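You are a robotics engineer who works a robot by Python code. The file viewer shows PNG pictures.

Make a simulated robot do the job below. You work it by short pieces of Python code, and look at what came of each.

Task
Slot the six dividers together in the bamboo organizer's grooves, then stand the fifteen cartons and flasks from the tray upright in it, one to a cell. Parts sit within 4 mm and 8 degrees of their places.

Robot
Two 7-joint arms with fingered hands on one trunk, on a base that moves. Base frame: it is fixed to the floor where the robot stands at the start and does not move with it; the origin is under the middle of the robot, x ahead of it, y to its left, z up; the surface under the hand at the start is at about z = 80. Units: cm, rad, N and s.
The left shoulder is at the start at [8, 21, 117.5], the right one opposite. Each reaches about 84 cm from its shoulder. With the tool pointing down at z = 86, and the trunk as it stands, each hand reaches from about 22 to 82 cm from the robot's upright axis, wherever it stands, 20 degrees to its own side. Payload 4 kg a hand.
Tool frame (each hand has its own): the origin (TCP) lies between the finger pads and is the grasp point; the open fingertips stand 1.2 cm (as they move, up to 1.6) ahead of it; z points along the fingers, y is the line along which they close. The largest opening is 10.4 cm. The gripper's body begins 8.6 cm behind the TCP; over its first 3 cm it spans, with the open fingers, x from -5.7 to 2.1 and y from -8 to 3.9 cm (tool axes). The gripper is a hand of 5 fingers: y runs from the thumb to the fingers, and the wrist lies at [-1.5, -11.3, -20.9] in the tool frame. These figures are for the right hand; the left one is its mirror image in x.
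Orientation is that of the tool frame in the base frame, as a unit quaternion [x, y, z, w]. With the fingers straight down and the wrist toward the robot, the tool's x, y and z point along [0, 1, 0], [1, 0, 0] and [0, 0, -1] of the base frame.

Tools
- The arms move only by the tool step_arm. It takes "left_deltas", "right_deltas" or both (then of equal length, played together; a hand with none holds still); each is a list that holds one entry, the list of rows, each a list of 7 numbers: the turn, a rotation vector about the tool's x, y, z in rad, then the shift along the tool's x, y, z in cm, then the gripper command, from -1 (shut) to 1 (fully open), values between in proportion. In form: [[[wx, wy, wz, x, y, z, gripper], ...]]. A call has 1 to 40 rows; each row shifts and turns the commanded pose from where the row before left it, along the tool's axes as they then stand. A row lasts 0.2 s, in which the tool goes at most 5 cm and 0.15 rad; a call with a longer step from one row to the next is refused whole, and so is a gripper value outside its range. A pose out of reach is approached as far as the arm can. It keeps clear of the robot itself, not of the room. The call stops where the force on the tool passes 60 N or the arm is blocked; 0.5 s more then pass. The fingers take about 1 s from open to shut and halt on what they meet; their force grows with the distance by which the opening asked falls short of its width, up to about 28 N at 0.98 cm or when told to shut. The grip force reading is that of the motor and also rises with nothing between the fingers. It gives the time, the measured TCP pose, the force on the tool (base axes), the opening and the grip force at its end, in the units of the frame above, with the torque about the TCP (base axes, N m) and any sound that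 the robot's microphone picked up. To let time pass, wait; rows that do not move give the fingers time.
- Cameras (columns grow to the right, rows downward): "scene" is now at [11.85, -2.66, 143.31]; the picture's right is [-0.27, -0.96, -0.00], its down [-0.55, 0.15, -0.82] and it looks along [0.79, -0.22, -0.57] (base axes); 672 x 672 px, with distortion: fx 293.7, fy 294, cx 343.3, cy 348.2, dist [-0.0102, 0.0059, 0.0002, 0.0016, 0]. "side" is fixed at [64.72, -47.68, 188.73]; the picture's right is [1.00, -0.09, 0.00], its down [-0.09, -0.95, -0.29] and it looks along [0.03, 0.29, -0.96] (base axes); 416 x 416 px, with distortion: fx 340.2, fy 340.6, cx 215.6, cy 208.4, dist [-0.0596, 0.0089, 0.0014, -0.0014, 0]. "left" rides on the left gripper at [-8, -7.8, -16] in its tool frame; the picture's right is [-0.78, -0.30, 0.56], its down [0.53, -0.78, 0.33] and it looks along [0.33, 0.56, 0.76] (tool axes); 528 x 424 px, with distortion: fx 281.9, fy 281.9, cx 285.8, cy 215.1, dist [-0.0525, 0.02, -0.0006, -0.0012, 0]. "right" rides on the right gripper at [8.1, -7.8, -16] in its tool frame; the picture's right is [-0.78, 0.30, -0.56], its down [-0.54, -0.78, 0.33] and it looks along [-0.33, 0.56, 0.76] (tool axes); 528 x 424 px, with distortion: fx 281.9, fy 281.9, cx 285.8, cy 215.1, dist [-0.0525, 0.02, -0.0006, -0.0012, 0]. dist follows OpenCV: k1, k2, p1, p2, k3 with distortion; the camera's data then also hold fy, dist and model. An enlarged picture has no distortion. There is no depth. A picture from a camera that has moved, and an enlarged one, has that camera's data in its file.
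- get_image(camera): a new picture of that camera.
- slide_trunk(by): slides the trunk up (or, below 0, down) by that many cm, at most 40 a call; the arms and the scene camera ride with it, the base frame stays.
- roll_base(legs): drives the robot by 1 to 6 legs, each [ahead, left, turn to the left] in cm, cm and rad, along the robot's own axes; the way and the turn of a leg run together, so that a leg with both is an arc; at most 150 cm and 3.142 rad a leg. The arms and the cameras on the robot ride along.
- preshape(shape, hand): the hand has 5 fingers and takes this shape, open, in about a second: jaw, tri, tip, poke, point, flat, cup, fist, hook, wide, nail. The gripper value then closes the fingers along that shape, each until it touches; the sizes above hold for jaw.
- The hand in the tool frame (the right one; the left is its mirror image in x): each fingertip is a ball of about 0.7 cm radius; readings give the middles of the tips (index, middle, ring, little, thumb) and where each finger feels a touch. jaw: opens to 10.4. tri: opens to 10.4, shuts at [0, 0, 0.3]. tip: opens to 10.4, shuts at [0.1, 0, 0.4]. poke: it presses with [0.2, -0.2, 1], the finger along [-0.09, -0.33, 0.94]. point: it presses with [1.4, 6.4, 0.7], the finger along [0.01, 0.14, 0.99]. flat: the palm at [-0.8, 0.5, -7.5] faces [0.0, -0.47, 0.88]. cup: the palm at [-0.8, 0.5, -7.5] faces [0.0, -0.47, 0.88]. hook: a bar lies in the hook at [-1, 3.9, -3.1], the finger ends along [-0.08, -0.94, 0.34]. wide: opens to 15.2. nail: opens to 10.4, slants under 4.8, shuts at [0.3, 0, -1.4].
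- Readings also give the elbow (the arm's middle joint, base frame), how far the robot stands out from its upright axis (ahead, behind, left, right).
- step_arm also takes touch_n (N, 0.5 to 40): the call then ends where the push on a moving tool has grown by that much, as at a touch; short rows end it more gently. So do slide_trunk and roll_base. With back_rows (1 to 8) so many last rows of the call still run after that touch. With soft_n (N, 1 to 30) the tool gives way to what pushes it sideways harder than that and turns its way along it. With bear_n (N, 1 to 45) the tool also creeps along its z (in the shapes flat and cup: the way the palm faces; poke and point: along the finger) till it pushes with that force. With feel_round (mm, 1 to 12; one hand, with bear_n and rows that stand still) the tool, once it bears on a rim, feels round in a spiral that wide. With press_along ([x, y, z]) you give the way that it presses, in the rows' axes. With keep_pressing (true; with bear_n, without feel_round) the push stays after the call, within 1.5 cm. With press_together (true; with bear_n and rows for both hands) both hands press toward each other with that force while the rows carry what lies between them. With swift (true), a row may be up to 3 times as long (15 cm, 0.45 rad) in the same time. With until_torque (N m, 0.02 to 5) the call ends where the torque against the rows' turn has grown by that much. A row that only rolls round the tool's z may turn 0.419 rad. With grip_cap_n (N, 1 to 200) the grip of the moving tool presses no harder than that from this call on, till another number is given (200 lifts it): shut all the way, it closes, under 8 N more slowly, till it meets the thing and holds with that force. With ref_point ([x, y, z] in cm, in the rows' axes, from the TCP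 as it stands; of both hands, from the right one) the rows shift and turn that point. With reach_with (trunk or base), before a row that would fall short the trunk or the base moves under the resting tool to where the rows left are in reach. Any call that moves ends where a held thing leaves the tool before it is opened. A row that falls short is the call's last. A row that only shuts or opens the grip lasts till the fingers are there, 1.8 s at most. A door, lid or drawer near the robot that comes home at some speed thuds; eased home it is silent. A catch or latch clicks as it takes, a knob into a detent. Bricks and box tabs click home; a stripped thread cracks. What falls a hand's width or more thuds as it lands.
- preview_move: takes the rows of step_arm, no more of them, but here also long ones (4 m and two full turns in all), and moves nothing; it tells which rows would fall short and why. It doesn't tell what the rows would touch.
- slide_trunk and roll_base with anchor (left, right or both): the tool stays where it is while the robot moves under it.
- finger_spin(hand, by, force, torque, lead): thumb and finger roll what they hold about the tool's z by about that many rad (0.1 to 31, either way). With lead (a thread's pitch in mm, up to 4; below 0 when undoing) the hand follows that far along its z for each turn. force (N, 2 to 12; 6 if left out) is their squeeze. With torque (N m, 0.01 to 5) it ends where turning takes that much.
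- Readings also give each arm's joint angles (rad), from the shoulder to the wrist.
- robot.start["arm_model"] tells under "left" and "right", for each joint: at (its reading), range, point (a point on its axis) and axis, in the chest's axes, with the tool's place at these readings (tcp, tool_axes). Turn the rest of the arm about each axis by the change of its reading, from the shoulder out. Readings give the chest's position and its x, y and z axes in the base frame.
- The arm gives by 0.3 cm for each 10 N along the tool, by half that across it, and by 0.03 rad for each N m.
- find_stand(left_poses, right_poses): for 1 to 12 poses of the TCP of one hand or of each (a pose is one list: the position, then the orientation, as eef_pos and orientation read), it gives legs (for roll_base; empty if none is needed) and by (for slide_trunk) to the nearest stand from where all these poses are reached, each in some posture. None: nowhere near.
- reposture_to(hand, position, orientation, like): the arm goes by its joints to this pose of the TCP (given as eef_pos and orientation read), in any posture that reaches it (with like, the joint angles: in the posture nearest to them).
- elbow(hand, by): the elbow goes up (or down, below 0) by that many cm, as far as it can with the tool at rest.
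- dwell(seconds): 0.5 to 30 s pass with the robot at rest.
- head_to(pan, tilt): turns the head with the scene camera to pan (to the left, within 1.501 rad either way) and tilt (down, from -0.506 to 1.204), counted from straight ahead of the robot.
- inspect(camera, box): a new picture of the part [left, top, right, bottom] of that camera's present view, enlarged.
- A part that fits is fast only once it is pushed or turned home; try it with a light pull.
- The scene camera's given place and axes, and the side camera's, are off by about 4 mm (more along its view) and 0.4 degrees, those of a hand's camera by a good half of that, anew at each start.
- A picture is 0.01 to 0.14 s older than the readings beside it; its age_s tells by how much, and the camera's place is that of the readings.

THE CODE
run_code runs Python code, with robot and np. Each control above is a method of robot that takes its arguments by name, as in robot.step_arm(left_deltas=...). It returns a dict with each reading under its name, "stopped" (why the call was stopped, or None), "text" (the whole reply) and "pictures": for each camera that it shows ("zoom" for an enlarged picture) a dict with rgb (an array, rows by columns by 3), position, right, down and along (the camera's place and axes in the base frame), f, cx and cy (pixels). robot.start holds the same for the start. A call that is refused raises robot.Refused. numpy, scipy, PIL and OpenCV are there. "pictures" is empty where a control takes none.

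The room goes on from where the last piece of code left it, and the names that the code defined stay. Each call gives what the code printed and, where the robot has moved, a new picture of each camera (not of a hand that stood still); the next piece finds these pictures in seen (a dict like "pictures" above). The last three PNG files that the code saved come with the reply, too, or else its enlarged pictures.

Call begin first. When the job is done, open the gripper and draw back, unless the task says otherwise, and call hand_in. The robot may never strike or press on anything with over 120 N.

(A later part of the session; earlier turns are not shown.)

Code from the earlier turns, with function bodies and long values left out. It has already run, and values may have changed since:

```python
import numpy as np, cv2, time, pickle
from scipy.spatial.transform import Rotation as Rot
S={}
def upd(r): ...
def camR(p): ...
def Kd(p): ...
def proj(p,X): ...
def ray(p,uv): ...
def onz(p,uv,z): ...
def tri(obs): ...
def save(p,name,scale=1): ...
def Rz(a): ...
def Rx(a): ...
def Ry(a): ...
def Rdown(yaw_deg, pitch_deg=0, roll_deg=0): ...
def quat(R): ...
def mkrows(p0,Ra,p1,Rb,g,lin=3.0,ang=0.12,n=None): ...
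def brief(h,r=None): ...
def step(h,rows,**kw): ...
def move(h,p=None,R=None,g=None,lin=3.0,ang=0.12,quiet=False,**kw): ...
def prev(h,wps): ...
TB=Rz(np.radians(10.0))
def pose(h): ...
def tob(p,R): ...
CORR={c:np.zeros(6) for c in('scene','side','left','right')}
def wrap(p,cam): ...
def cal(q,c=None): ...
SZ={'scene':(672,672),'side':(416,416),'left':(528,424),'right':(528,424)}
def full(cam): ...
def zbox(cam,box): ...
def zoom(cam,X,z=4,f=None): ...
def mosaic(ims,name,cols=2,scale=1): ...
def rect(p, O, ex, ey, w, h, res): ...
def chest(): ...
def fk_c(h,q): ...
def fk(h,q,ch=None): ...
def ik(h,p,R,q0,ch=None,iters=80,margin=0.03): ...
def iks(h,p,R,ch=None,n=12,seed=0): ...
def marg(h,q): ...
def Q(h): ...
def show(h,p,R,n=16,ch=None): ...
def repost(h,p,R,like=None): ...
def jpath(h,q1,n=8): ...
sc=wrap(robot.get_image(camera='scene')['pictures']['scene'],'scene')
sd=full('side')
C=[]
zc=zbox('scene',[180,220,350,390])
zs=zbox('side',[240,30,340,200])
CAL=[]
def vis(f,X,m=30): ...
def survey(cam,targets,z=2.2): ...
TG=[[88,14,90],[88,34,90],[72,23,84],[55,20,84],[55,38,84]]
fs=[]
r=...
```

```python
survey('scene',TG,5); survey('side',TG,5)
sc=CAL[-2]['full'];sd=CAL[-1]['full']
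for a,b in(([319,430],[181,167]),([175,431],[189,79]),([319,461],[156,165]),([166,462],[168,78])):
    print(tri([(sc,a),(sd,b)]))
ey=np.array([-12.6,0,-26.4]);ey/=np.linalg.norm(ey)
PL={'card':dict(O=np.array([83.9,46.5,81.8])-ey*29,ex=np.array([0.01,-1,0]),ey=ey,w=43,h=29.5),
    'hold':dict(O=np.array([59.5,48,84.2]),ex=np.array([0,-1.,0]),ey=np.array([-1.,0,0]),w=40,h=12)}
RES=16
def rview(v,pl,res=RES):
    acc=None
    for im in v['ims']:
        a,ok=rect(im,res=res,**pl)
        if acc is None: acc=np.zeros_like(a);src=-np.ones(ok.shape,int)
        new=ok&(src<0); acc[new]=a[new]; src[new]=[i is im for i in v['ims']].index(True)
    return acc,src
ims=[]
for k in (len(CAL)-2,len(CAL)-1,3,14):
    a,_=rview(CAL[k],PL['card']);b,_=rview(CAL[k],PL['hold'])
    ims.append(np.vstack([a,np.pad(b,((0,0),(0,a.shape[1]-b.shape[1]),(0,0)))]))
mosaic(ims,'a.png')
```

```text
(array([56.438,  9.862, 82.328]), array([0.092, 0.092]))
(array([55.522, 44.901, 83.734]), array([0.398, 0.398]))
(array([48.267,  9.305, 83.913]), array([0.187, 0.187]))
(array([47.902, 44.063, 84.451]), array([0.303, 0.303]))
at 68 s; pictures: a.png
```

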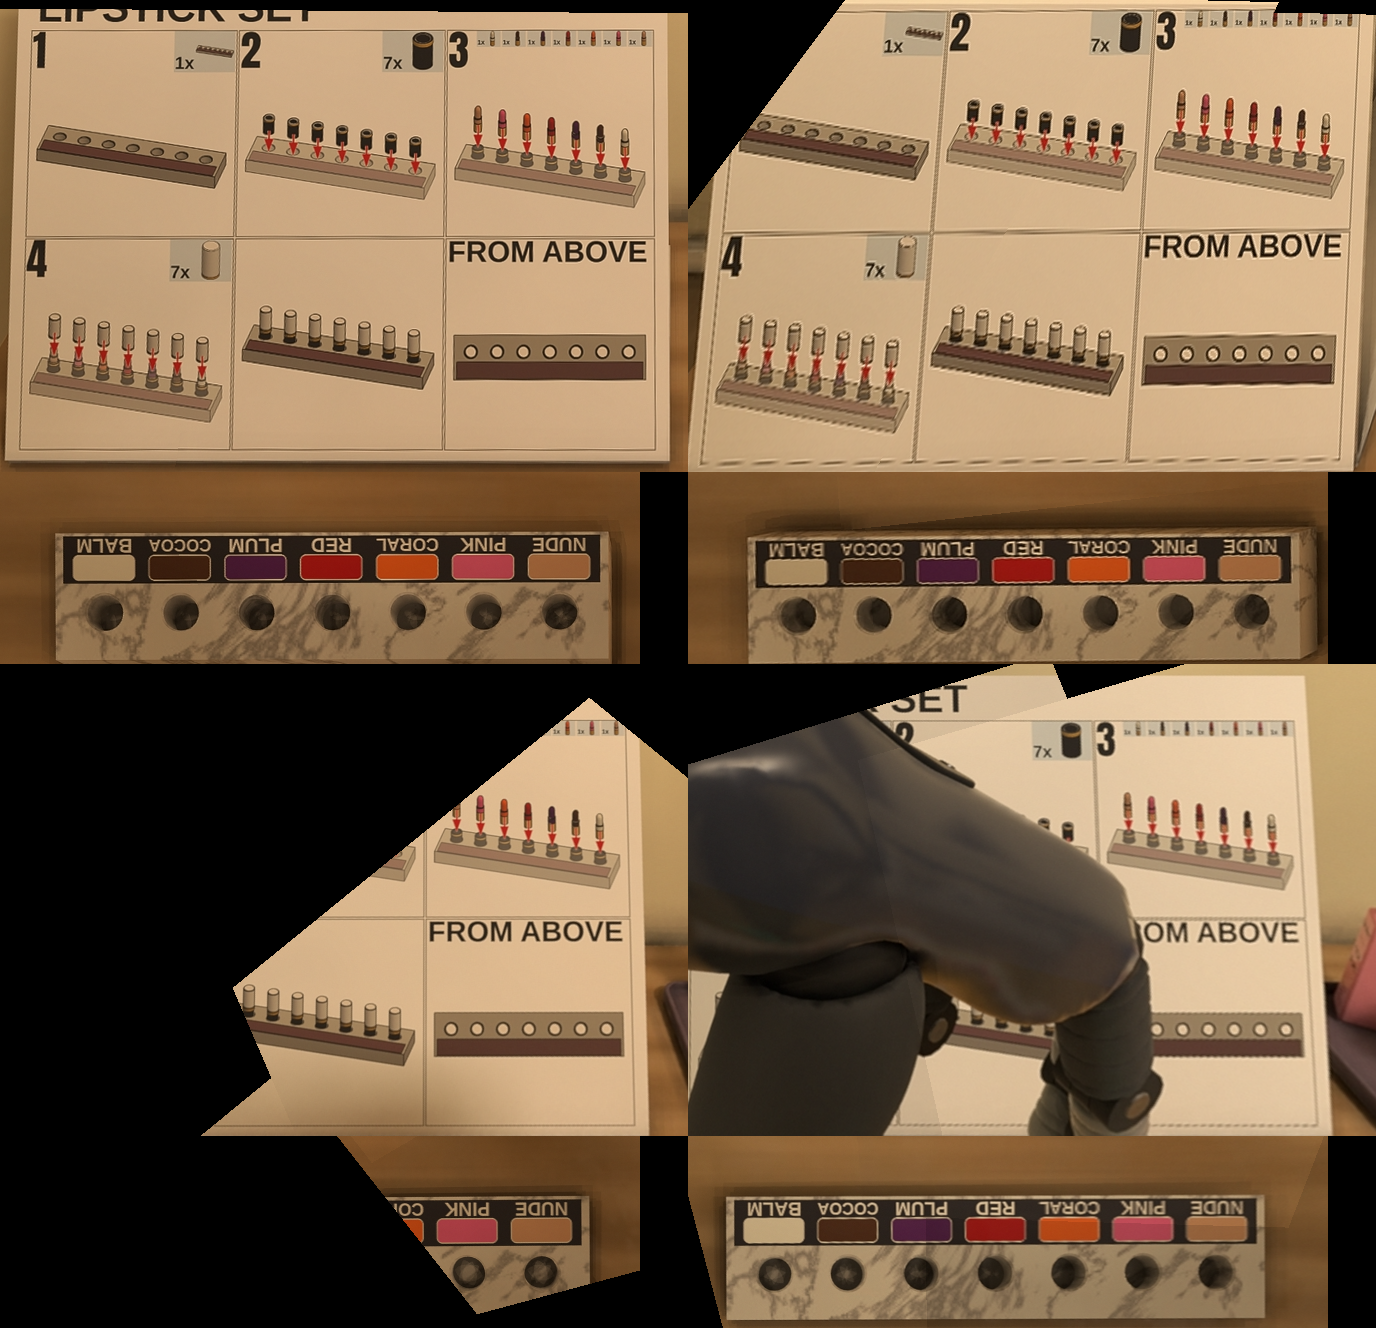

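```python
lib=r'''
def gray(a): return cv2.cvtColor(a,cv2.COLOR_RGB2GRAY).astype(np.float32)
def subpix(c):
    j,i=np.unravel_index(np.argmax(c),c.shape)
    if j==0 or i==0 or j==c.shape[0]-1 or i==c.shape[1]-1: return None
    dx=0.5*(c[j,i-1]-c[j,i+1])/(c[j,i-1]-2*c[j,i]+c[j,i+1]);dy=0.5*(c[j-1,i]-c[j+1,i])/(c[j-1,i]-2*c[j,i]+c[j+1,i])
    return i+dx,j+dy,c[j,i]
def match_all(views,ref,hp=20,sr=30,thr=0.88):
    obs=[];pts=[]
    for name,pl in PL.items():
        a,src=rview(ref,pl);g=cv2.GaussianBlur(gray(a),(0,0),1.0)
        m=np.zeros(g.shape,np.uint8)
        if name=='card': m[45:440,40:650]=255
        else: m[75:110,75:595]=255
        cs=cv2.goodFeaturesToTrack(g,70 if name=='card' else 25,0.03,18,mask=m,blockSize=9)[:,0].astype(int)
        w=lambda c:pl['O']+pl['ex']*(c[0]+.5)/RES+pl['ey']*(c[1]+.5)/RES
        base=len(pts); pts+=[(name,w(c)) for c in cs]
        for vi,v in enumerate(views):
            got={}
            for im in v['ims']:
                b,ok=rect(im,res=RES,**pl);gb=cv2.GaussianBlur(gray(b),(0,0),1.0)
                pad=hp+sr; gb=np.pad(gb,pad);okp=np.pad(ok,pad)
                for k,c in enumerate(cs):
                    if not ok[c[1],c[0]]: continue
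                    T=g[c[1]-hp:c[1]+hp+1,c[0]-hp:c[0]+hp+1]
                    if T.shape!=(2*hp+1,2*hp+1): continue
                    cc=cv2.matchTemplate(gb[c[1]:c[1]+2*pad+1,c[0]:c[0]+2*pad+1],T,cv2.TM_CCOEFF_NORMED)
                    s=subpix(cc)
                    if s is None or s[2]<thr: continue
                    c2=c+np.array(s[:2])-sr;ci=np.round(c2).astype(int)+pad
                    if not okp[ci[1]-hp:ci[1]+hp+1,ci[0]-hp:ci[0]+hp+1].all(): continue
                    uv=proj(im,w(c2))[0]
                    n=np.array([(uv[0]-im['cx'])/im['f'],(uv[1]-im['cy'])/im['f']])
                    if k not in got or got[k][1]<s[2]: got[k]=(n,s[2])
            for k,(n,s) in got.items(): obs.append((vi,base+k,n[0],n[1]))
    return pts,np.array(obs)
from scipy.sparse import lil_matrix
CAMS=['scene','side','left','right']
def ba(views,pts,obs,sp=0.06,sa=0.002,fs=False):
    vi=obs[:,0].astype(int);pi=obs[:,1].astype(int);nv=len(views);npt=len(pts)
    ci=np.array([CAMS.index(v['cam']) for v in views])
    R0s=np.array([v['full']['R0'] for v in views]);P0=np.array([v['full']['pos0'] for v in views])
    X0=np.array([p[1] for p in pts])
    TL=np.array([v['full']['tool_'+v['cam']][0] if v['cam'] in('left','right') else v['full']['pos0'] for v in views])
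    def unpack(x): return x[:28].reshape(4,7),x[28:28+6*nv].reshape(nv,6),x[28+6*nv:].reshape(npt,3)
    sv=np.array([[1e-5]*6 if v['cam']=='side' else [sa]*3+[sp]*3 for v in views])
    def res(x):
        c,d,X=unpack(x)
        Rc=Rot.from_rotvec(c[ci,:3]).as_matrix();Rd=Rot.from_rotvec(d[:,:3]).as_matrix()
        pos=P0+np.einsum('nji,nj->ni',R0s,c[ci,3:6])
        pos=TL+np.einsum('nij,nj->ni',Rd,pos-TL)+d[:,3:]
        R=Rc@R0s@Rd.transpose(0,2,1)
        Xc=np.einsum('nij,nj->ni',R[vi],X[pi]-pos[vi])
        e=(Xc[:,:2]/Xc[:,2:]*(1+c[ci[vi],6:7])-obs[:,2:])*Xc[:,2:]/0.015
        e=e/np.sqrt(np.sqrt(1+(e**2).sum(1,keepdims=True)/4))
        return np.r_[e.ravel(),(c/np.array([.007]*3+[.4]*3+[.01 if fs else 1e-6])).ravel(),(d/sv).ravel(),(X-X0).ravel()/5]
    n=28+6*nv+3*npt;no=len(obs)
    Sp=lil_matrix((2*no+n,n),dtype=int)
    for k in range(no):
        for cols in(range(ci[vi[k]]*7,ci[vi[k]]*7+7),range(28+6*vi[k],34+6*vi[k]),range(28+6*nv+3*pi[k],31+6*nv+3*pi[k])):
            for cc in cols: Sp[2*k,cc]=1;Sp[2*k+1,cc]=1
    for k in range(n): Sp[2*no+k,k]=1
    from scipy.optimize._numdiff import approx_derivative,group_columns
    Sp=Sp.tocsr();grp=group_columns(Sp)
    x=np.r_[np.zeros(28+6*nv),X0.ravel()]
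    for it in range(25):
        r=res(x);J=approx_derivative(res,x,method='2-point',abs_step=1e-7,sparsity=(Sp,grp)).toarray()
        H=J.T@J;dx=-np.linalg.solve(H,J.T@r);x=x+dx
        if np.abs(dx).max()<1e-4:break
    r=res(x);sd=np.sqrt(np.diag(np.linalg.inv(H)))
    return unpack(x),unpack(sd),np.linalg.norm(r[:2*no].reshape(-1,2),axis=1)
def refit(pts,X,obs):
    cnt=np.bincount(obs[:,1].astype(int),minlength=len(pts))
    for name,pl in PL.items():
        idx=[i for i,p in enumerate(pts) if p[0]==name and cnt[i]>=5]
        Y=X[idx]
        for _ in range(3):
            m=Y.mean(0);n=np.linalg.svd(Y-m)[2][2];d=(Y-m)@n;Y=Y[np.abs(d)<max(2*d.std(),0.02)]
        o=CAL[-2]['full']['position']
        def hit(Pt): v=Pt-o; return o+v*((m-o)@n)/(v@n)
        ctr=pl['O']+pl['ex']*pl['w']/2+pl['ey']*pl['h']/2
        ex=pl['ex']-n*(pl['ex']@n);ex/=np.linalg.norm(ex);ey=pl['ey']-n*(pl['ey']@n);ey-=ex*(ey@ex);ey/=np.linalg.norm(ey)
        pl['O']=hit(ctr)-ex*pl['w']/2-ey*pl['h']/2;pl['ex']=ex;pl['ey']=ey
        print(name,'n',n,'m',m,'rms',d.std(),len(Y))
def recal():
    for v in CAL:
        cal(v['full'])
        for im in v['ims']: cal(im)
'''
open('lib6.py','w').write(lib); exec(lib)
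for it,(hp,sr) in enumerate([(30,45),(24,15),(18,8)]):
    t=time.time()
    pts,obs=match_all(CAL,CAL[-2],hp,sr,0.8 if it==0 else 0.9)
    (c,d,X),(sc_,sd_,sX),e=ba(CAL,pts,obs)
    keep=e<3; obs=obs[keep]
    (c,d,X),(sc_,sd_,sX),e=ba(CAL,pts,obs)
    print(len(keep),keep.sum(),np.median(e),time.time()-t)
    for k,cam in enumerate(CAMS): CORR[cam]=c[k,:6].copy(); print(cam,np.degrees(c[k,:3]),c[k,3:],'sd',np.degrees(sc_[k,:3]),sc_[k,3:6])
    recal(); refit(pts,X,obs)
print(np.bincount(obs[:,0].astype(int)))
print(np.c_[np.degrees(d[:,:3]),d[:,3:]])
```

```text
1118 678 10.281133098954891 14.906957626342773
scene [0.361 0.411 0.064] [-0.812  0.532  0.969  0.   ] sd [0.124 0.126 0.122] [0.138 0.155 0.147]
side [-0.076  0.013 -0.063] [ 0.78  -0.254  0.143  0.   ] sd [0.086 0.098 0.111] [0.21  0.184 0.235]
left [-0.4    0.079  0.082] [ 0.297 -0.13  -0.54  -0.   ] sd [0.134 0.14  0.104] [0.108 0.106 0.082]
right [-0.177 -0.345 -0.144] [ 0.319  0.401  0.32  -0.   ] sd [0.123 0.121 0.106] [0.099 0.091 0.082]
card n [ 0.841  0.013 -0.54 ] m [90.266 26.322 88.493] rms 0.12450654339577666 30
hold n [-0.003 -0.003  1.   ] m [54.251 29.091 81.686] rms 0.006814777431413511 25
487 40 2.42357068312958 13.471415996551514
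scene [0. 0. 0.] [0. 0. 0. 0.] sd [0.401 0.401 0.401] [0.4 0.4 0.4]
side [0. 0. 0.] [0. 0. 0. 0.] sd [0.401 0.401 0.401] [0.4 0.4 0.4]
left [0.078 0.016 0.712] [ 0.443 -0.169  0.725  0.   ] sd [0.327 0.319 0.31 ] [0.244 0.217 0.251]
right [-0.489 -0.18   0.212] [0.291 0.724 1.294 0.   ] sd [0.243 0.276 0.193] [0.186 0.185 0.171]
<string>:78: RuntimeWarning: Mean of empty slice.
numpy/_core/_methods.py:136: RuntimeWarning: invalid value encountered in divide
  ret = um.true_divide(
numpy/_core/_methods.py:222: RuntimeWarning: Degrees of freedom <= 0 for slice
  ret = _var(a, axis=axis, dtype=dtype, out=out, ddof=ddof,
numpy/_core/_methods.py:180: RuntimeWarning: invalid value encountered in divide
  arrmean = um.true_divide(arrmean, div, out=arrmean,
numpy/_core/_methods.py:214: RuntimeWarning: invalid value encountered in scalar divide
  ret = ret.dtype.type(ret / rcount)
card n [0. 0. 1.] m [nan nan nan] rms nan 0
hold n [-0.799 -0.272  0.537] m [55.332 41.829 82.241] rms 2.2552943975570836e-17 2
Traceback (most recent call last):
  File "code19", line 94, in <module>
    pts,obs=match_all(CAL,CAL[-2],hp,sr,0.8 if it==0 else 0.9)
            ~~~~~~~~~^^^^^^^^^^^^^^^^^^^^^^^^^^^^^^^^^^^^^^^^^
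TypeError: 'NoneType' object is not subscriptable
at 68 s; pictures: none, as the robot has not moved
```

```python
lib=r'''
sift=cv2.SIFT_create(contrastThreshold=0.02)
def match_all(views,ref,hp=16,sr=4,thr=0.9):
    obs=[];pts=[]
    for name,pl in PL.items():
        a,src=rview(ref,pl);g=cv2.GaussianBlur(gray(a),(0,0),1.0)
        m=np.zeros(g.shape,np.uint8)
        if name=='card': m[45:440,40:650]=255
        else: m[70:105,75:595]=255
        cs=cv2.goodFeaturesToTrack(g,70 if name=='card' else 25,0.03,18,mask=m,blockSize=9)[:,0].astype(int)
        m2=m.copy()
        if name=='hold': m2[62:185,60:605]=255
        k0,d0=sift.detectAndCompute(g.astype(np.uint8),m2)
        w=lambda c:pl['O']+pl['ex']*(c[0]+.5)/RES+pl['ey']*(c[1]+.5)/RES
        base=len(pts); pts+=[(name,w(c)) for c in cs]
        for vi,v in enumerate(views):
            got={}
            for im in v['ims']:
                b,ok=rect(im,res=RES,**pl);gb=cv2.GaussianBlur(gray(b),(0,0),1.0)
                if ok.mean()<0.05: continue
                k1,d1=sift.detectAndCompute(gb.astype(np.uint8),ok.astype(np.uint8))
                if d1 is None or len(k1)<10: continue
                mm=[x for x,y in cv2.BFMatcher().knnMatch(d0,d1,k=2) if x.distance<0.75*y.distance]
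                A=np.float32([k0[x.queryIdx].pt for x in mm]);B=np.float32([k1[x.trainIdx].pt for x in mm])
                if len(A)<10: continue
                s=np.linalg.norm(A-B,axis=1)<70;A=A[s];B=B[s]
                if len(A)<10: continue
                H,inl=cv2.findHomography(A,B,cv2.RANSAC,2.0)
                if H is None or inl.sum()<10: continue
                Ai=A[inl[:,0]>0]
                gw=cv2.warpPerspective(gb,H,g.shape[::-1],flags=cv2.INTER_CUBIC|cv2.WARP_INVERSE_MAP)
                okw=cv2.warpPerspective(ok.astype(np.uint8),H,g.shape[::-1],flags=cv2.INTER_NEAREST|cv2.WARP_INVERSE_MAP)>0
                pad=hp+sr
                for k,c in enumerate(cs):
                    if np.linalg.norm(Ai-c,axis=1).min()>40: continue
                    sl=(slice(c[1]-pad,c[1]+pad+1),slice(c[0]-pad,c[0]+pad+1))
                    if not okw[sl].all(): continue
                    T=g[c[1]-hp:c[1]+hp+1,c[0]-hp:c[0]+hp+1]
                    s=subpix(cv2.matchTemplate(gw[sl],T,cv2.TM_CCOEFF_NORMED))
                    if s is None or s[2]<thr: continue
                    c2=H@np.r_[c+np.array(s[:2])-sr,1];c2=c2[:2]/c2[2]
                    uv=proj(im,w(c2))[0]
                    n=np.array([(uv[0]-im['cx'])/im['f'],(uv[1]-im['cy'])/im['f']])
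                    if k not in got or got[k][1]<s[2]: got[k]=(n,s[2])
            for k,(n,s) in got.items(): obs.append((vi,base+k,n[0],n[1]))
    return pts,np.array(obs)
'''
open('lib7.py','w').write(lib); exec(lib)
for cam in CAMS: CORR[cam]=np.zeros(6)
recal()
ey=np.array([-12.6,0,-26.4]);ey/=np.linalg.norm(ey)
PL={'card':dict(O=np.array([83.9,46.5,81.8])-ey*29,ex=np.array([0.01,-1,0]),ey=ey,w=43,h=29.5),
    'hold':dict(O=np.array([59.5,48,84.2]),ex=np.array([0,-1.,0]),ey=np.array([-1.,0,0]),w=40,h=12)}
pts,obs=match_all(CAL,CAL[-2])
print(np.bincount(obs[:,0].astype(int)))
for it in range(2):
    (c,d,X),(sc_,sd_,sX),e=ba(CAL,pts,obs)
    print(len(e),np.percentile(e,[50,90,99]))
    obs=obs[e<max(2.5,np.percentile(e,90))]
for k,cam in enumerate(CAMS): print(cam,np.degrees(c[k,:3]),c[k,3:],'sd',np.degrees(sc_[k,:3]),sc_[k,3:6])
print(np.c_[np.degrees(d[:,:3]),d[:,3:]])
```

```text
[95 90 36 40 48 51 32 49 78 34 13 28 41 48 51 18 47 75 36 36 95 91]
1132 [12.935 17.194 19.734]
1018 [12.301 15.645 16.725]
scene [0.51  0.705 0.06 ] [-0.45   0.344  1.268  0.   ] sd [0.12  0.121 0.117] [0.132 0.146 0.137]
side [ 0.072 -0.183 -0.116] [ 0.361 -0.528 -0.12   0.   ] sd [0.079 0.094 0.105] [0.199 0.172 0.218]
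left [-0.22   0.055  0.205] [ 0.297 -0.181 -0.453 -0.   ] sd [0.129 0.128 0.101] [0.095 0.098 0.079]
right [-0.148 -0.255 -0.172] [ 0.345  0.399  0.347 -0.   ] sd [0.11  0.106 0.097] [0.088 0.08  0.076]
[[ 0.03   0.023  0.022  0.009 -0.006 -0.016]
 [-0.     0.     0.    -0.    -0.    -0.   ]
 [ 0.085 -0.001  0.014 -0.023  0.003  0.015]
 [ 0.026  0.011 -0.024  0.028  0.002 -0.033]
 [-0.05   0.082 -0.034  0.015  0.004 -0.073]
 [ 0.061 -0.059  0.076 -0.007  0.034  0.032]
 [-0.006 -0.049 -0.012  0.034 -0.02   0.035]
 [ 0.022  0.006  0.058 -0.001  0.047  0.001]
 [ 0.026 -0.086 -0.007 -0.006  0.     0.05 ]
 [-0.075 -0.01  -0.14  -0.021 -0.087  0.016]
 [ 0.018  0.015  0.039 -0.007  0.02  -0.005]
 [ 0.009 -0.05  -0.001 -0.008  0.021  0.04 ]
 [-0.048  0.111  0.051 -0.098 -0.044 -0.028]
 [-0.028  0.076 -0.13  -0.035 -0.072 -0.035]
 [ 0.009 -0.058 -0.004  0.041 -0.008 -0.002]
 [-0.054  0.017  0.005  0.004 -0.05  -0.011]
 [-0.019 -0.009 -0.001  0.004 -0.009  0.001]
 [ 0.026 -0.011 -0.045 -0.025  0.037  0.03 ]
 [ 0.046 -0.081  0.103  0.003  0.069  0.054]
 [ 0.013 -0.033  0.006  0.062  0.003 -0.021]
 [ 0.012  0.018  0.017  0.003  0.016 -0.011]
 [ 0.    -0.    -0.     0.     0.     0.   ]]
at 68 s; pictures: none, as the robot has not moved
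```

```python
s=open('lib6.py').read()
s=s.replace("        e=e/np.sqrt(np.sqrt(1+(e**2).sum(1,keepdims=True)/4))\n","")
s=s.replace("H=J.T@J;dx=-np.linalg.solve(H,J.T@r);x=x+dx",
"""ee=np.linalg.norm(r[:2*no].reshape(-1,2),axis=1);k_=max(2,2*np.median(ee));w=np.r_[np.repeat(1/np.sqrt(1+(ee/k_)**2),2),np.ones(n)];J=J*w[:,None];r=r*w
        H=J.T@J;dx=-np.linalg.solve(H,J.T@r);x=x+dx""")
open('lib6.py','w').write(s); exec(s); exec(open('lib7.py').read())
for rep in range(2):
    pts,obs=match_all(CAL,CAL[-2])
    for it in range(2):
        (c,d,X),(sc_,sd_,sX),e=ba(CAL,pts,obs,sp=0.06,sa=0.002)
        print(len(e),np.percentile(e,[50,90,99]))
        obs=obs[e<max(2.5,np.percentile(e,90))]
    for k,cam in enumerate(CAMS): CORR[cam]=c[k,:6].copy(); print(cam,np.degrees(c[k,:3]),c[k,3:],'sd',np.degrees(sc_[k,:3]),sc_[k,3:6])
    recal(); refit(pts,X,obs)
print(np.c_[np.degrees(d[:,:3]),d[:,3:]])
```

```text
1132 [0.19  0.403 0.747]
1132 [0.19  0.403 0.747]
scene [0.305 0.287 0.046] [-0.32   0.149  0.668  0.   ] sd [0.096 0.101 0.105] [0.089 0.091 0.118]
side [ 0.002 -0.134 -0.16 ] [ 0.136 -0.247 -0.001  0.   ] sd [0.052 0.056 0.08 ] [0.124 0.117 0.183]
left [-0.05   0.079  0.132] [ 0.241 -0.094 -0.18  -0.   ] sd [0.07  0.067 0.076] [0.055 0.046 0.06 ]
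right [-0.02  -0.107 -0.084] [0.135 0.213 0.244 0.   ] sd [0.073 0.065 0.077] [0.056 0.049 0.061]
card n [ 0.866  0.009 -0.501] m [91.32  23.496 92.561] rms 0.002745433106636492 69
hold n [-0.008  0.     1.   ] m [54.489 29.401 82.901] rms 0.0038025723153630076 25
1126 [0.185 0.39  0.803]
1125 [0.184 0.39  0.786]
scene [0.317 0.303 0.055] [-0.286  0.136  0.649  0.   ] sd [0.096 0.101 0.105] [0.089 0.091 0.118]
side [-0.006 -0.122 -0.147] [ 0.177 -0.201 -0.054  0.   ] sd [0.052 0.056 0.08 ] [0.124 0.117 0.183]
left [-0.035  0.079  0.14 ] [ 0.243 -0.087 -0.174 -0.   ] sd [0.07  0.067 0.076] [0.055 0.046 0.06 ]
right [-0.027 -0.096 -0.076] [0.135 0.224 0.257 0.   ] sd [0.072 0.065 0.077] [0.056 0.048 0.061]
card n [ 0.866  0.009 -0.501] m [91.6   22.864 92.938] rms 0.0029990261212899092 70
hold n [ 0.006 -0.    -1.   ] m [54.879 28.748 82.859] rms 0.0038157277584620454 25
[[ 0.015  0.017  0.011  0.008 -0.006 -0.007]
 [-0.    -0.     0.     0.    -0.    -0.   ]
 [ 0.083 -0.026 -0.031 -0.036 -0.006 -0.002]
 [ 0.042 -0.016  0.02   0.048  0.015 -0.068]
 [-0.047  0.046 -0.021  0.017  0.036 -0.094]
 [ 0.055 -0.003  0.036  0.015  0.012  0.036]
 [ 0.002  0.012  0.013  0.054 -0.044  0.063]
 [-0.017  0.036 -0.019 -0.012  0.065 -0.017]
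 [-0.042 -0.04  -0.049  0.014 -0.031  0.061]
 [-0.079 -0.01  -0.033 -0.031 -0.063  0.049]
 [ 0.015  0.016  0.066  0.009  0.038 -0.009]
 [ 0.06  -0.099 -0.016 -0.034  0.021  0.051]
 [-0.089  0.046  0.069 -0.096 -0.029 -0.043]
 [-0.066  0.055 -0.068 -0.047 -0.078 -0.062]
 [ 0.1   -0.04   0.008  0.036 -0.048  0.015]
 [-0.038 -0.024  0.02  -0.011 -0.075 -0.033]
 [-0.004 -0.014  0.014 -0.007  0.023 -0.029]
 [ 0.033  0.049 -0.053  0.023  0.072  0.091]
 [-0.001 -0.042  0.03  -0.009  0.072  0.019]
 [ 0.009 -0.015 -0.024  0.057  0.01  -0.018]
 [ 0.002  0.008  0.008 -0.001  0.012 -0.007]
 [ 0.     0.    -0.    -0.     0.     0.   ]]
at 68 s; pictures: none, as the robot has not moved
```

```python
lib=r'''
def cal(q,c=None):
    c=CORR[q['cam']] if c is None else c
    R=Rot.from_rotvec(c[:3]).as_matrix()@q['R0']
    pos=q['pos0']+q['R0'].T@c[3:]
    if 'dv' in q:
        d=q['dv'];TL=q['tool_'+q['cam']][0] if q['cam'] in('left','right') else q['pos0']
        Rd=Rot.from_rotvec(d[:3]).as_matrix();pos=TL+Rd@(pos-TL)+d[3:];R=R@Rd.T
    q['position']=pos
    q['right'],q['down'],q['along']=R
    return q
def top(p,x0,x1,y0,y1,z,res):
    # picture as from above: columns along -y (from y1), rows along -x (from x1)
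    return rect(p,[x1,y1,z],[0,-1,0],[-1,0,0],y1-y0,x1-x0,res)
def grid(a,x0,x1,y0,y1,res,st=1,col=(0,255,255)):
    a=a.copy()
    for x in np.arange(np.ceil(x0/st)*st,x1,st):
        v=int(round((x1-x)*res-.5));cv2.line(a,(0,v),(6,v),col,1);cv2.putText(a,'%g'%x,(8,v+4),0,0.35,col,1)
    for y in np.arange(np.ceil(y0/st)*st,y1,st):
        u=int(round((y1-y)*res-.5));cv2.line(a,(u,0),(u,6),col,1);cv2.putText(a,'%g'%y,(u-7,18),0,0.35,col,1)
    return a
'''
open('lib8.py','w').write(lib); exec(lib)
for v,dv in zip(CAL,d):
    v['full']['dv']=dv
    for im in v['ims']: im['dv']=dv
recal()
MAP=dict(pts=pts,X=X.copy(),PL=PL)
pickle.dump((CORR,MAP,CAL),open('cal2.pkl','wb'))
def best(v,Xc):
    return min(v['ims'],key=lambda im:np.linalg.norm(proj(im,Xc)[0]-np.array(im['rgb'].shape[1::-1])/2))
OC=[72,23,85]
ims=[]
for k in (20,21,4,5,13,14):
    a,ok=top(best(CAL[k],OC),63,81,8,38,85.0,22); ims.append(grid(a,63,81,8,38,22,2))
mosaic(ims,'a.png')
```

```text
at 68 s; pictures: a.png
```

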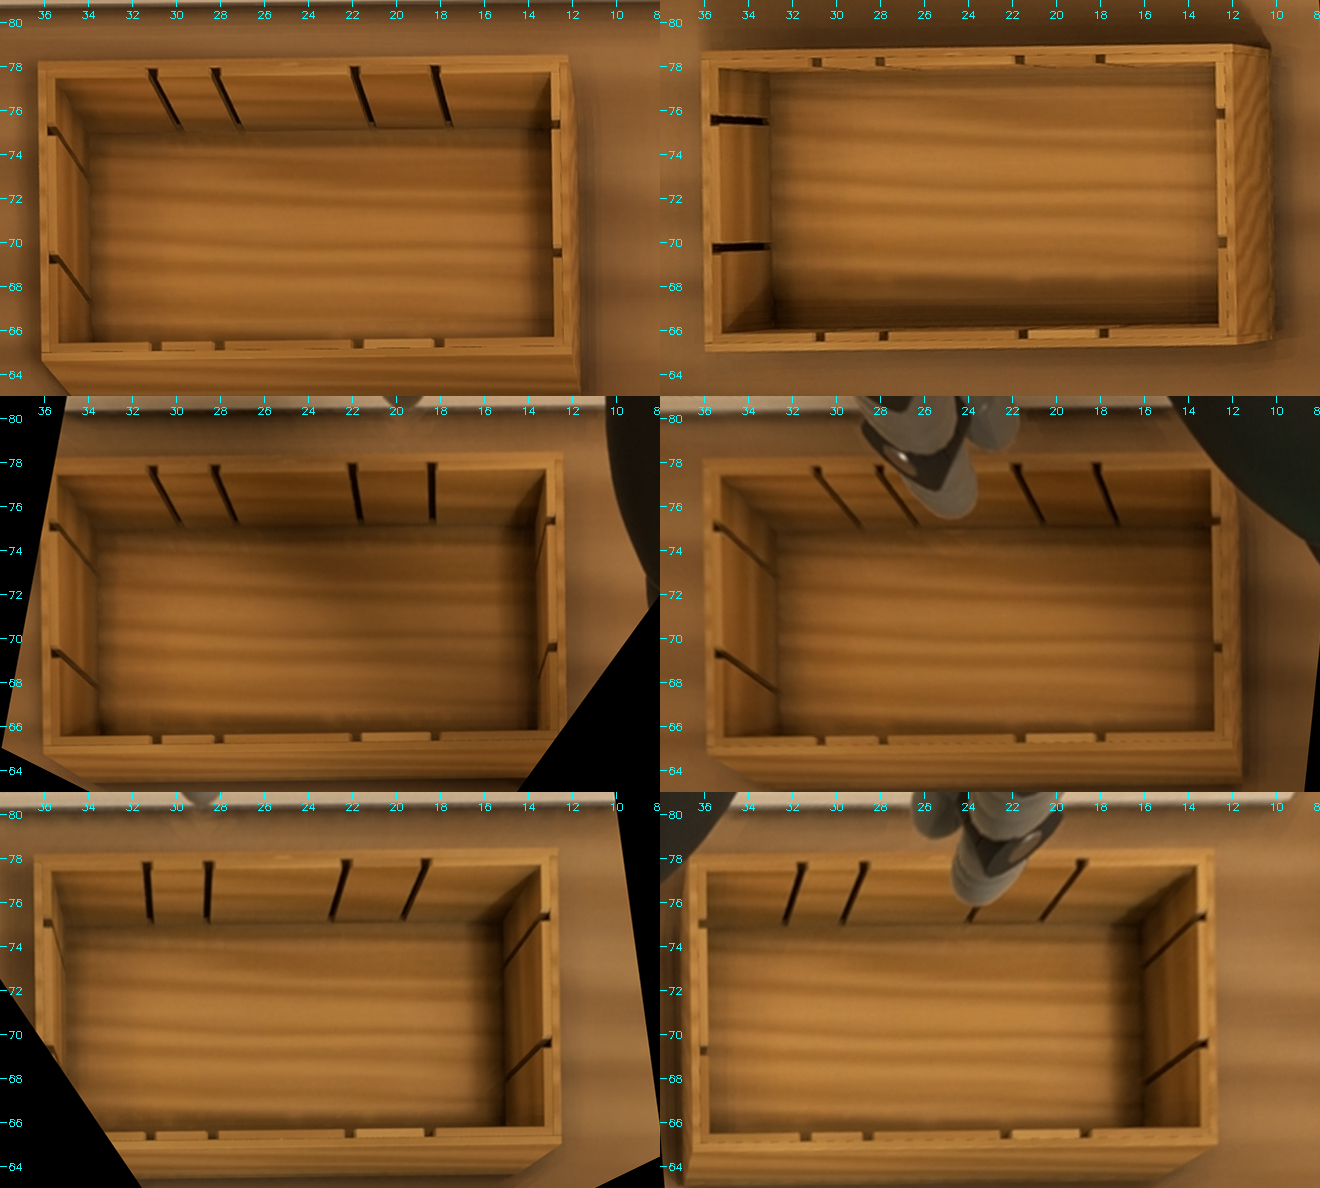

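```python
def hp_(a,s=6):
    g=gray(a);return cv2.GaussianBlur(g,(0,0),0.8)-cv2.GaussianBlur(g,(0,0),s)
ks=[20,21,4,5,6,7,8,13,14,15,17,12]
vs=[best(CAL[k],OC) for k in ks]
for z in np.arange(84.0,84.7,0.1):
    A=[top(v,63,81,8,38,z,20) for v in vs]
    G=np.array([np.clip(hp_(a),-15,15)*ok for a,ok in A]);print('%.1f'%z,(G.mean(0)**2).mean())
```

```text
84.0 13.686443
84.1 14.611108
84.2 15.5510025
84.3 15.992254
84.4 15.223048
84.5 13.7010765
84.6 12.151357
84.7 10.904376
at 68 s; pictures: none, as the robot has not moved
```

```python
A=[top(v,63,81,9,38,84.28,48) for v in vs]
st=np.array([np.where(ok[...,None],a,np.nan) for a,ok in A],float)
med=np.nanmedian(st,axis=0).astype(np.uint8)
save(grid(med,63,81,9,38,48,1),'a.png')
```

```text
at 68 s; pictures: a.png
```

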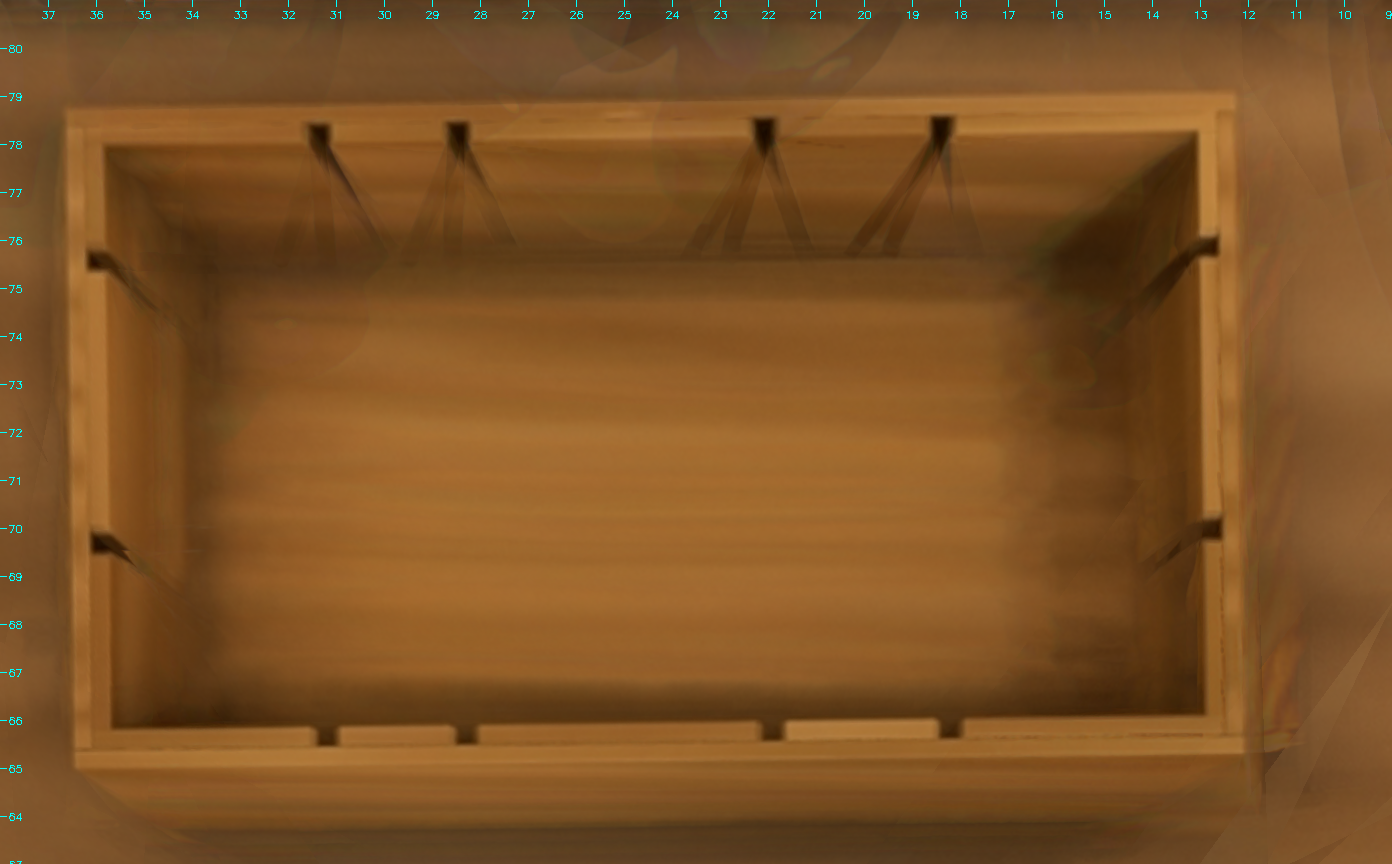

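```python
ORG=dict(c=np.array([72.035,24.345]),yaw=0.755,ztop=84.28,gy=[6.915,4.01,-2.375,-6.05],gx=[3.69,-2.21],hx=6.07,hy=11.385)
r=move('right',[48,-52,106],Rdown(-35))
upd(robot.dwell(seconds=0.5))
TR=[]
fsc=full('scene');fsd=full('side')
for X_ in ([70,-10,84],[88,-10,85],[70,-28,84],[88,-28,85],[70,-42,84],[88,-42,85]):
    TR.append(zoom('scene',X_,6,fsc))
SDT=[]
for x in (64,79,93):
    for y in (-8,-25,-42):
        SDT.append(zoom('side',[x,y,85],5.5,fsd))
def comp(ims,x0,x1,y0,y1,z,res):
    acc=None
    for im in ims:
        a,ok=top(im,x0,x1,y0,y1,z,res)
        w=cv2.distanceTransform(np.pad(ok,1).astype(np.uint8),cv2.DIST_L2,3)[1:-1,1:-1]
        if acc is None: acc=np.zeros_like(a);bw=np.zeros(ok.shape)
        s=w>bw;acc[s]=a[s];bw[s]=w[s]
    return acc
a=comp(SDT,56,102,-54,2,84.0,24)
save(grid(a,56,102,-54,2,24,2),'a.png')
```

```text
right p [ 48.076 -52.032 105.78 ] yaw -34.7 z [ 0.001  0.003 -1.   ] F [0.0, -0.4, 0.7] w 10.2 gf 0.1 stop None 
   err [ 0.076 -0.032 -0.22 ] ang 0.33
at 71 s; pictures: scene, right, side, a.png
```

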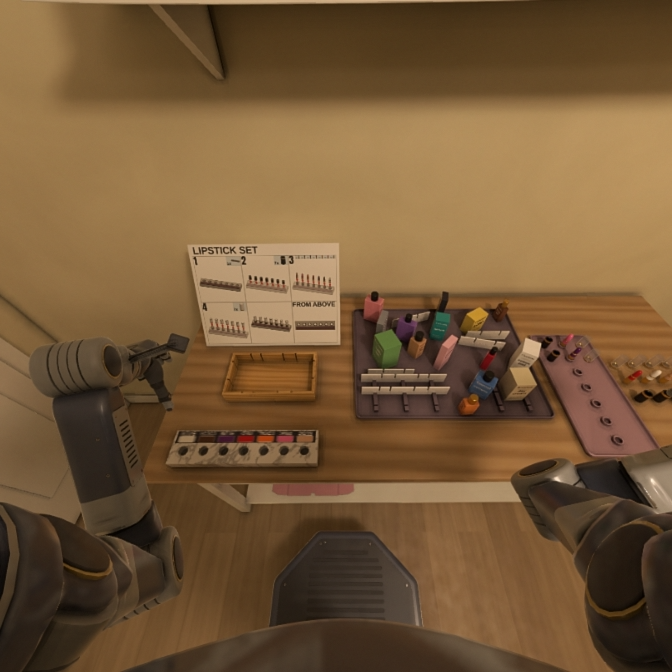

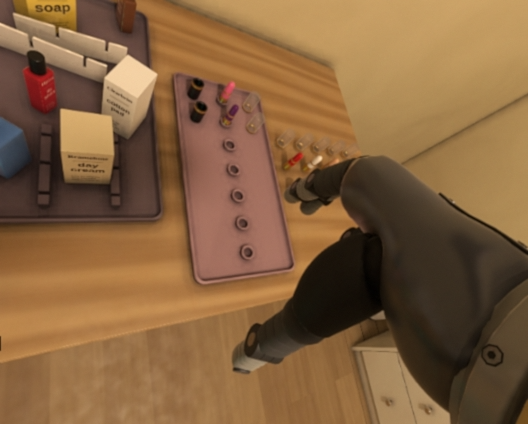

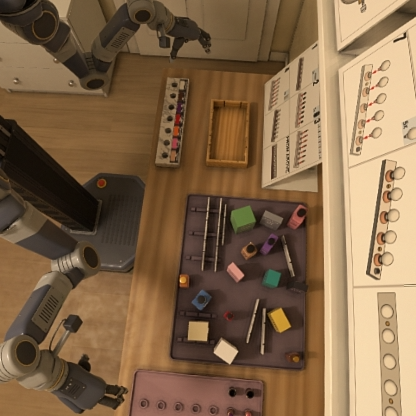

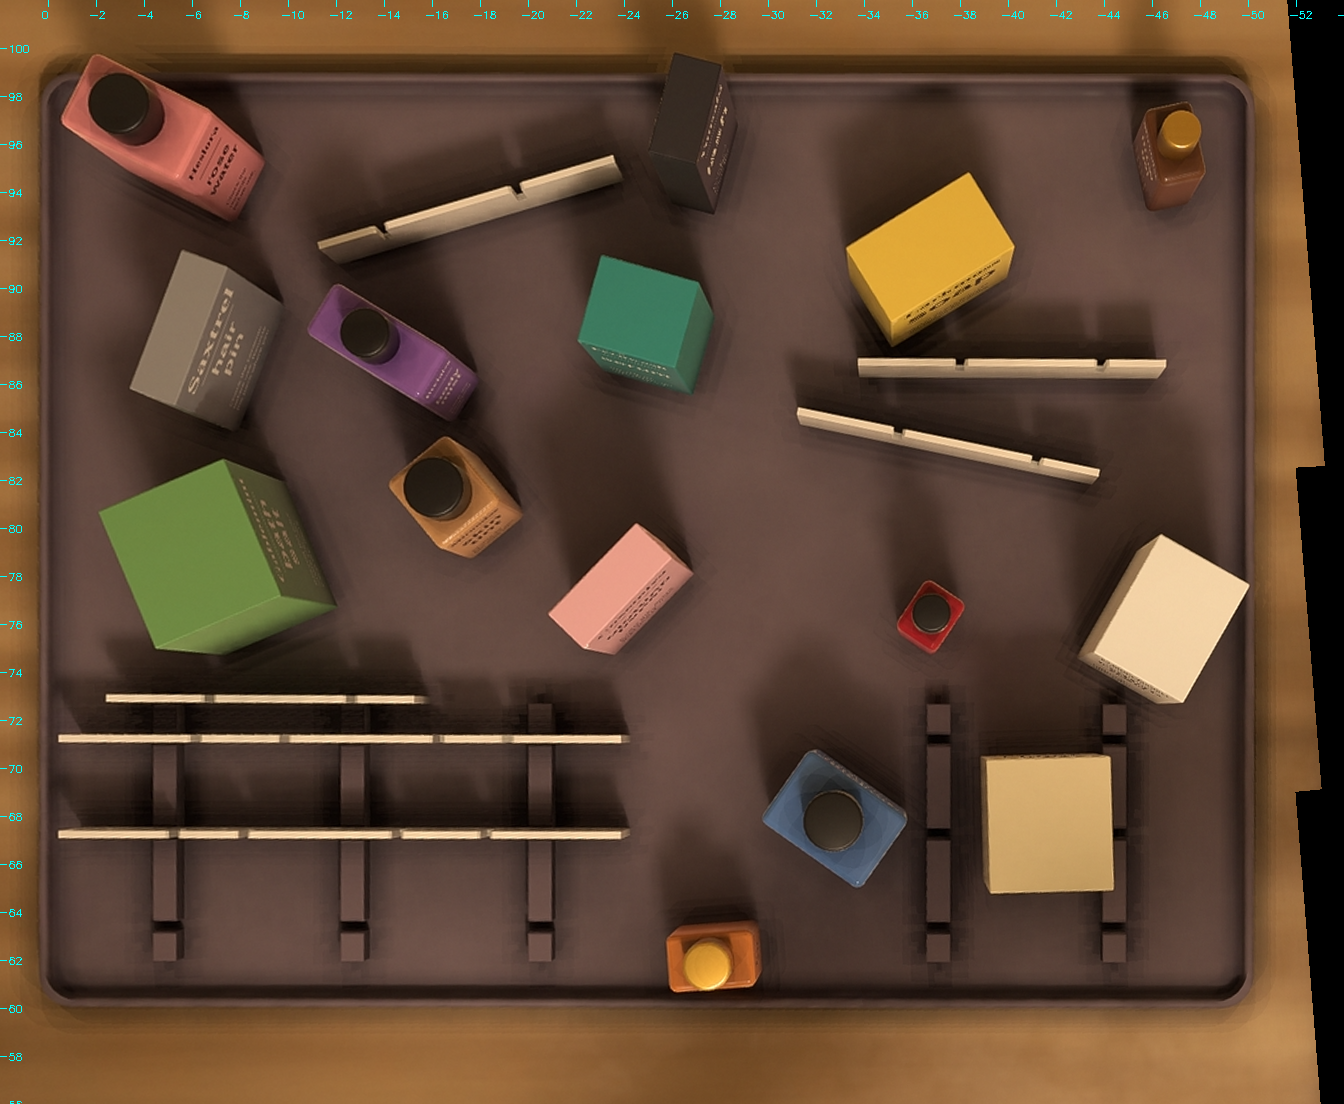

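```python
lib=r'''
def boxgeo(c,R,hs):
    # returns edges [(P0,P1,n1,n2)]
    E=[]
    for a in range(3):
        b,cc=(a+1)%3,(a+2)%3
        for sb in(-1,1):
            for s2 in(-1,1):
                m=c+R[:,b]*hs[b]*sb+R[:,cc]*hs[cc]*s2
                E.append((m-R[:,a]*hs[a],m+R[:,a]*hs[a],R[:,b]*sb,R[:,cc]*s2))
    return E
def rayhit(o,X,boxes,eps=0.05):
    hid=np.zeros(len(X),bool)
    for c,R,hs in boxes:
        oo=(o-c)@R;d=(X-o)@R;d=np.where(np.abs(d)<1e-9,1e-9,d)
        h=np.array(hs)-eps
        t1=(-h-oo)/d;t2=(h-oo)/d
        tn=np.minimum(t1,t2).max(1);tf=np.maximum(t1,t2).min(1)
        hid|=(tn<tf)&(tn<1)&(tf>0)
    return hid
def fproj(im,X):
    Xc=(X-im['position'])@np.array([im['right'],im['down'],im['along']]).T
    if 'dist' in im: return proj(im,X),Xc[:,2]
    return Xc[:,:2]/Xc[:,2:]*im['f']+np.array([im['cx'],im['cy']]),Xc[:,2]
def blur(im):
    if 'bl' not in im: im['bl']=cv2.GaussianBlur(np.sqrt(np.asarray(im['rgb']).astype(np.float32)+8)*16,(0,0),0.8)
    return im['bl']
def edge_search(im,X,T,rng,minG=2.0):
    uv,z=fproj(im,X);uv2,_=fproj(im,X+T*0.01)
    t=uv2-uv;t/=np.linalg.norm(t,axis=1,keepdims=True)+1e-12;n=np.c_[-t[:,1],t[:,0]]
    sc=z/im['f'];K=int(np.clip(np.ceil(rng/np.median(sc)),2,60))
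    s=np.arange(-K-1,K+1.01,0.5)
    B=blur(im);pr=0
    for k in(-2,0,2):
        U=(uv[:,None,:]+n[:,None,:]*s[None,:,None]+t[:,None,:]*k).astype(np.float32)
        pr=pr+cv2.remap(B,U[...,0],U[...,1],cv2.INTER_LINEAR,borderMode=cv2.BORDER_REPLICATE)/3
    g=np.linalg.norm(pr[:,2:]-pr[:,:-2],axis=2);s2=s[1:-1]
    gw=np.minimum(g,25+0.1*g)*np.exp(-0.5*(s2/K)**2)
    pk=np.zeros_like(g,bool);pk[:,1:-1]=(g[:,1:-1]>=g[:,:-2])&(g[:,1:-1]>g[:,2:])
    gw=gw*pk;j=np.clip(gw.argmax(1),1,g.shape[1]-2);i=np.arange(len(X))
    a,b,c=g[i,j-1],g[i,j],g[i,j+1]
    off=s2[j]+0.5*np.clip(0.5*(a-c)/np.minimum(a-2*b+c,-1e-6),-1,1)
    H,W=B.shape[:2]
    ok=(gw.max(1)>0)&(b>minG)&(uv[:,0]>3)&(uv[:,1]>3)&(uv[:,0]<W-4)&(uv[:,1]<H-4)&(z>1)
    return uv+n*off[:,None],n,sc,ok,b
def samples(E,o,dens=3.0,inset=0.12):
    X=[];T=[];idx=[]
    for k,e in enumerate(E):
        P0,P1=e[0],e[1];L=np.linalg.norm(P1-P0)
        if len(e)>2:
            v=o-(P0+P1)/2;v/=np.linalg.norm(v)
            if max(e[2]@v,e[3]@v)<0.03: continue
        ins=min(inset,L*0.3)/L
        for s in np.linspace(ins,1-ins,max(2,int(L*dens))): idx.append((k,s))
    return np.array(idx)
def evals(E,idx):
    P0=np.array([e[0] for e in E]);P1=np.array([e[1] for e in E]);k=idx[:,0].astype(int);s=idx[:,1:2]
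    T=P1[k]-P0[k]
    return P0[k]+T*s,T/np.linalg.norm(T,axis=1,keepdims=True)
def edgefit(model,x0,ims,sig,rngs=(0.4,0.25,0.15,0.1),occ=(),selfocc=None,dens=3.0,inset=0.12,mask=None,minG=2.0):
    x0=np.array(x0,float);x=x0.copy();sig=np.array(sig,float)
    for rng in rngs:
        D=[];E=model(x)
        for im in ims:
            idx=samples(E,im['position'],dens,inset)
            if len(idx)==0: continue
            X,T=evals(E,idx)
            tgt,n,sc,ok,g=edge_search(im,X,T,rng,minG)
            ok&=~rayhit(im['position'],X,list(occ),eps=-0.1)
            if selfocc is not None: ok&=~rayhit(im['position'],X,selfocc(x),eps=0.02)
            if mask is not None: ok&=mask(im,X)
            if ok.sum(): D.append((im,idx[ok],tgt[ok],n[ok],sc[ok]))
        def res(x):
            E=model(x);r=[]
            for im,idx,tgt,n,sc in D:
                uv,_=fproj(im,evals(E,idx)[0]);r.append(((uv-tgt)*n).sum(1)*sc)
            return np.concatenate(r)
        for it in range(4):
            r=res(x);J=np.array([(res(x+np.eye(len(x))[k]*1e-4)-r)/1e-4 for k in range(len(x))]).T
            k_=max(rng/4,0.015);w=1/(1+(r/k_)**2)/0.04**2
            H=J.T@(J*w[:,None])+np.diag(1/sig**2)
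            x=x-np.linalg.solve(H,J.T@(w*r)+(x-x0)/sig**2)
    r=res(x)
    return x,dict(n=len(r),inl=int((np.abs(r)<0.04).sum()),med=float(np.median(np.abs(r))),sd=np.sqrt(np.diag(np.linalg.inv(H))))
def draw(im,E,col=(0,255,0),a=None,s=1,allv=False):
    if a is None:
        a=np.asarray(im['rgb']).astype(np.uint8).copy()
        if s!=1: a=cv2.resize(a,None,fx=s,fy=s,interpolation=cv2.INTER_CUBIC)
    for e in E:
        if len(e)>2 and not allv:
            v=im['position']-(e[0]+e[1])/2
            if max(e[2]@v,e[3]@v)<0: continue
        uv,z=fproj(im,np.array([e[0],e[1]]))
        if z.min()<1: continue
        uv=((uv+.5)*s-.5)*16
        if np.abs(uv).max()>1e6: continue
        cv2.line(a,tuple(int(t) for t in uv[0]),tuple(int(t) for t in uv[1]),col,1,cv2.LINE_AA,4)
    return a
def ibox(x): # cx,cy,yaw deg,a,b,z0,z1
    return np.array([x[0],x[1],(x[5]+x[6])/2]),Rz(np.radians(x[2])),np.array([x[3]/2,x[4]/2,(x[6]-x[5])/2])
def circ(c,r,n=16,R=np.eye(3)):
    t=np.linspace(0,2*np.pi,n+1);Pp=c+(np.c_[np.cos(t),np.sin(t),0*t]*r*1.01)@R.T
    return [(Pp[i],Pp[i+1]) for i in range(n)]
'''
open('lib9.py','w').write(lib); exec(lib)
TOPS={'green':[(99,512),(224,459),(281,595),(156,648)],'grey':[(183,250),(226,261),(173,402),(130,388)],
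'teal':[(602,255),(699,282),(676,367),(579,340)],'pink':[(637,523),(672,557),(584,648),(549,614)],
'black':[(674,53),(722,63),(697,162),(648,150)],'yellow':[(846,247),(969,172),(1015,246),(891,320)],
'white':[(1160,534),(1249,584),(1183,703),(1093,653)],'cream':[(985,757),(1110,754),(1114,890),(989,893)],
'rose':[(95,53),(205,115),(168,182),(60,122)],'purple':[(336,283),(430,344),(402,392),(306,331)],
'tan':[(443,434),(497,498),(440,549),(388,485)],'red':[(929,579),(966,607),(933,654),(896,626)],
'blue':[(812,748),(909,817),(860,888),(761,819)],'orange':[(668,932),(752,929),(754,990),(670,993)],'brown':[(1146,108),(1192,102),(1200,165),(1153,171)]}
CAPS={'rose':(119,103,30),'purple':(365,332,25),'tan':(433,486,30),'red':(931,613,19),'blue':(833,820,29),'orange':(707,966,24),'brown':(1181,130,20)}
o=fsd['position']
def lift(cr,z):
    cr=np.array(cr,float).reshape(-1,2);X=np.c_[102-(cr[:,1]+.5)/24,2-(cr[:,0]+.5)/24,np.full(len(cr),84.)]
    return o+(X-o)*(z-o[2])/(84-o[2])
def score(E,ims,rng=0.08):
    s=[]
    for im in ims:
        idx=samples(E,im['position'],4)
        if len(idx)==0: continue
        X,T=evals(E,idx);tgt,n,sc,ok,g=edge_search(im,X,T,rng)
        s.append(np.minimum(g,20)*ok)
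    return np.concatenate(s).sum()
IT={}
for k,cr in TOPS.items():
    bestz=None
    for z in np.arange(84,93,0.15):
        C=lift(cr,z);u=(C[1]-C[0]+C[2]-C[3])/2;v=(C[3]-C[0]+C[2]-C[1])/2
        x=[*C.mean(0)[:2],np.degrees(np.arctan2(u[1],u[0])),np.linalg.norm(u),np.linalg.norm(v),80.6,z]
        s=score([(C[i],C[(i+1)%4]) for i in range(4)],TR)
        if bestz is None or s>bestz[0]: bestz=(s,x)
    IT[k]=np.array(bestz[1])
for k in IT:
    occ=[ibox(IT[j]) for j in IT if j!=k]
    x,inf=edgefit(lambda x:boxgeo(*ibox(x)),IT[k],TR+SDT,[1,1,10,.5,.5,.3,1],rngs=(0.25,0.15,0.1),occ=occ)
    IT[k]=x;print(k,x,inf['n'],inf['inl'])
E=sum([boxgeo(*ibox(x)) for x in IT.values()],[])
mosaic([draw(TR[i],E) for i in (1,5,0,4)],'a.png')
```

```text
green [ 78.503  -7.769 -67.189   5.328   5.8    80.567  90.53 ] 689 617
grey [  87.393   -7.146 -110.683    1.936    5.866   81.575   89.959] 350 321
teal [  88.177  -25.146 -105.258    3.988    3.518   80.617   89.132] 725 655
pink [  77.21   -24.279 -134.865    1.898    4.927   80.604   91.096] 767 696
black [  95.884  -27.111 -104.896    1.938    4.001   80.664   90.52 ] 369 337
yellow [ 90.984 -36.746 -58.89    5.831   3.493  80.674  87.559] 659 516
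white [  75.975  -46.219 -119.452    3.998    5.346   80.541   90.102] 560 433
cream [ 67.788 -41.528 -88.894   4.918   5.324  80.621  88.518] 489 401
rose [  95.945   -5.167 -117.095    4.949    3.169   80.785   89.149] 245 181
purple [  87.252  -14.378 -120.986    4.533    2.449   80.813   88.585] 527 423
tan [  81.137  -17.106 -142.106    3.29     3.133   80.635   87.423] 723 527
red [  76.212  -36.821 -126.762    1.87     2.341   80.747   86.917] 365 233
blue [  68.015  -32.934 -125.596    4.908    3.721   80.818   86.803] 381 269
orange [ 62.631 -28.264 -89.932   3.178   2.427  80.391  92.191] 341 192
brown [ 96.357 -46.949 -81.303   1.954   2.569  80.193  83.873] 129 83
at 71 s; pictures: a.png
```

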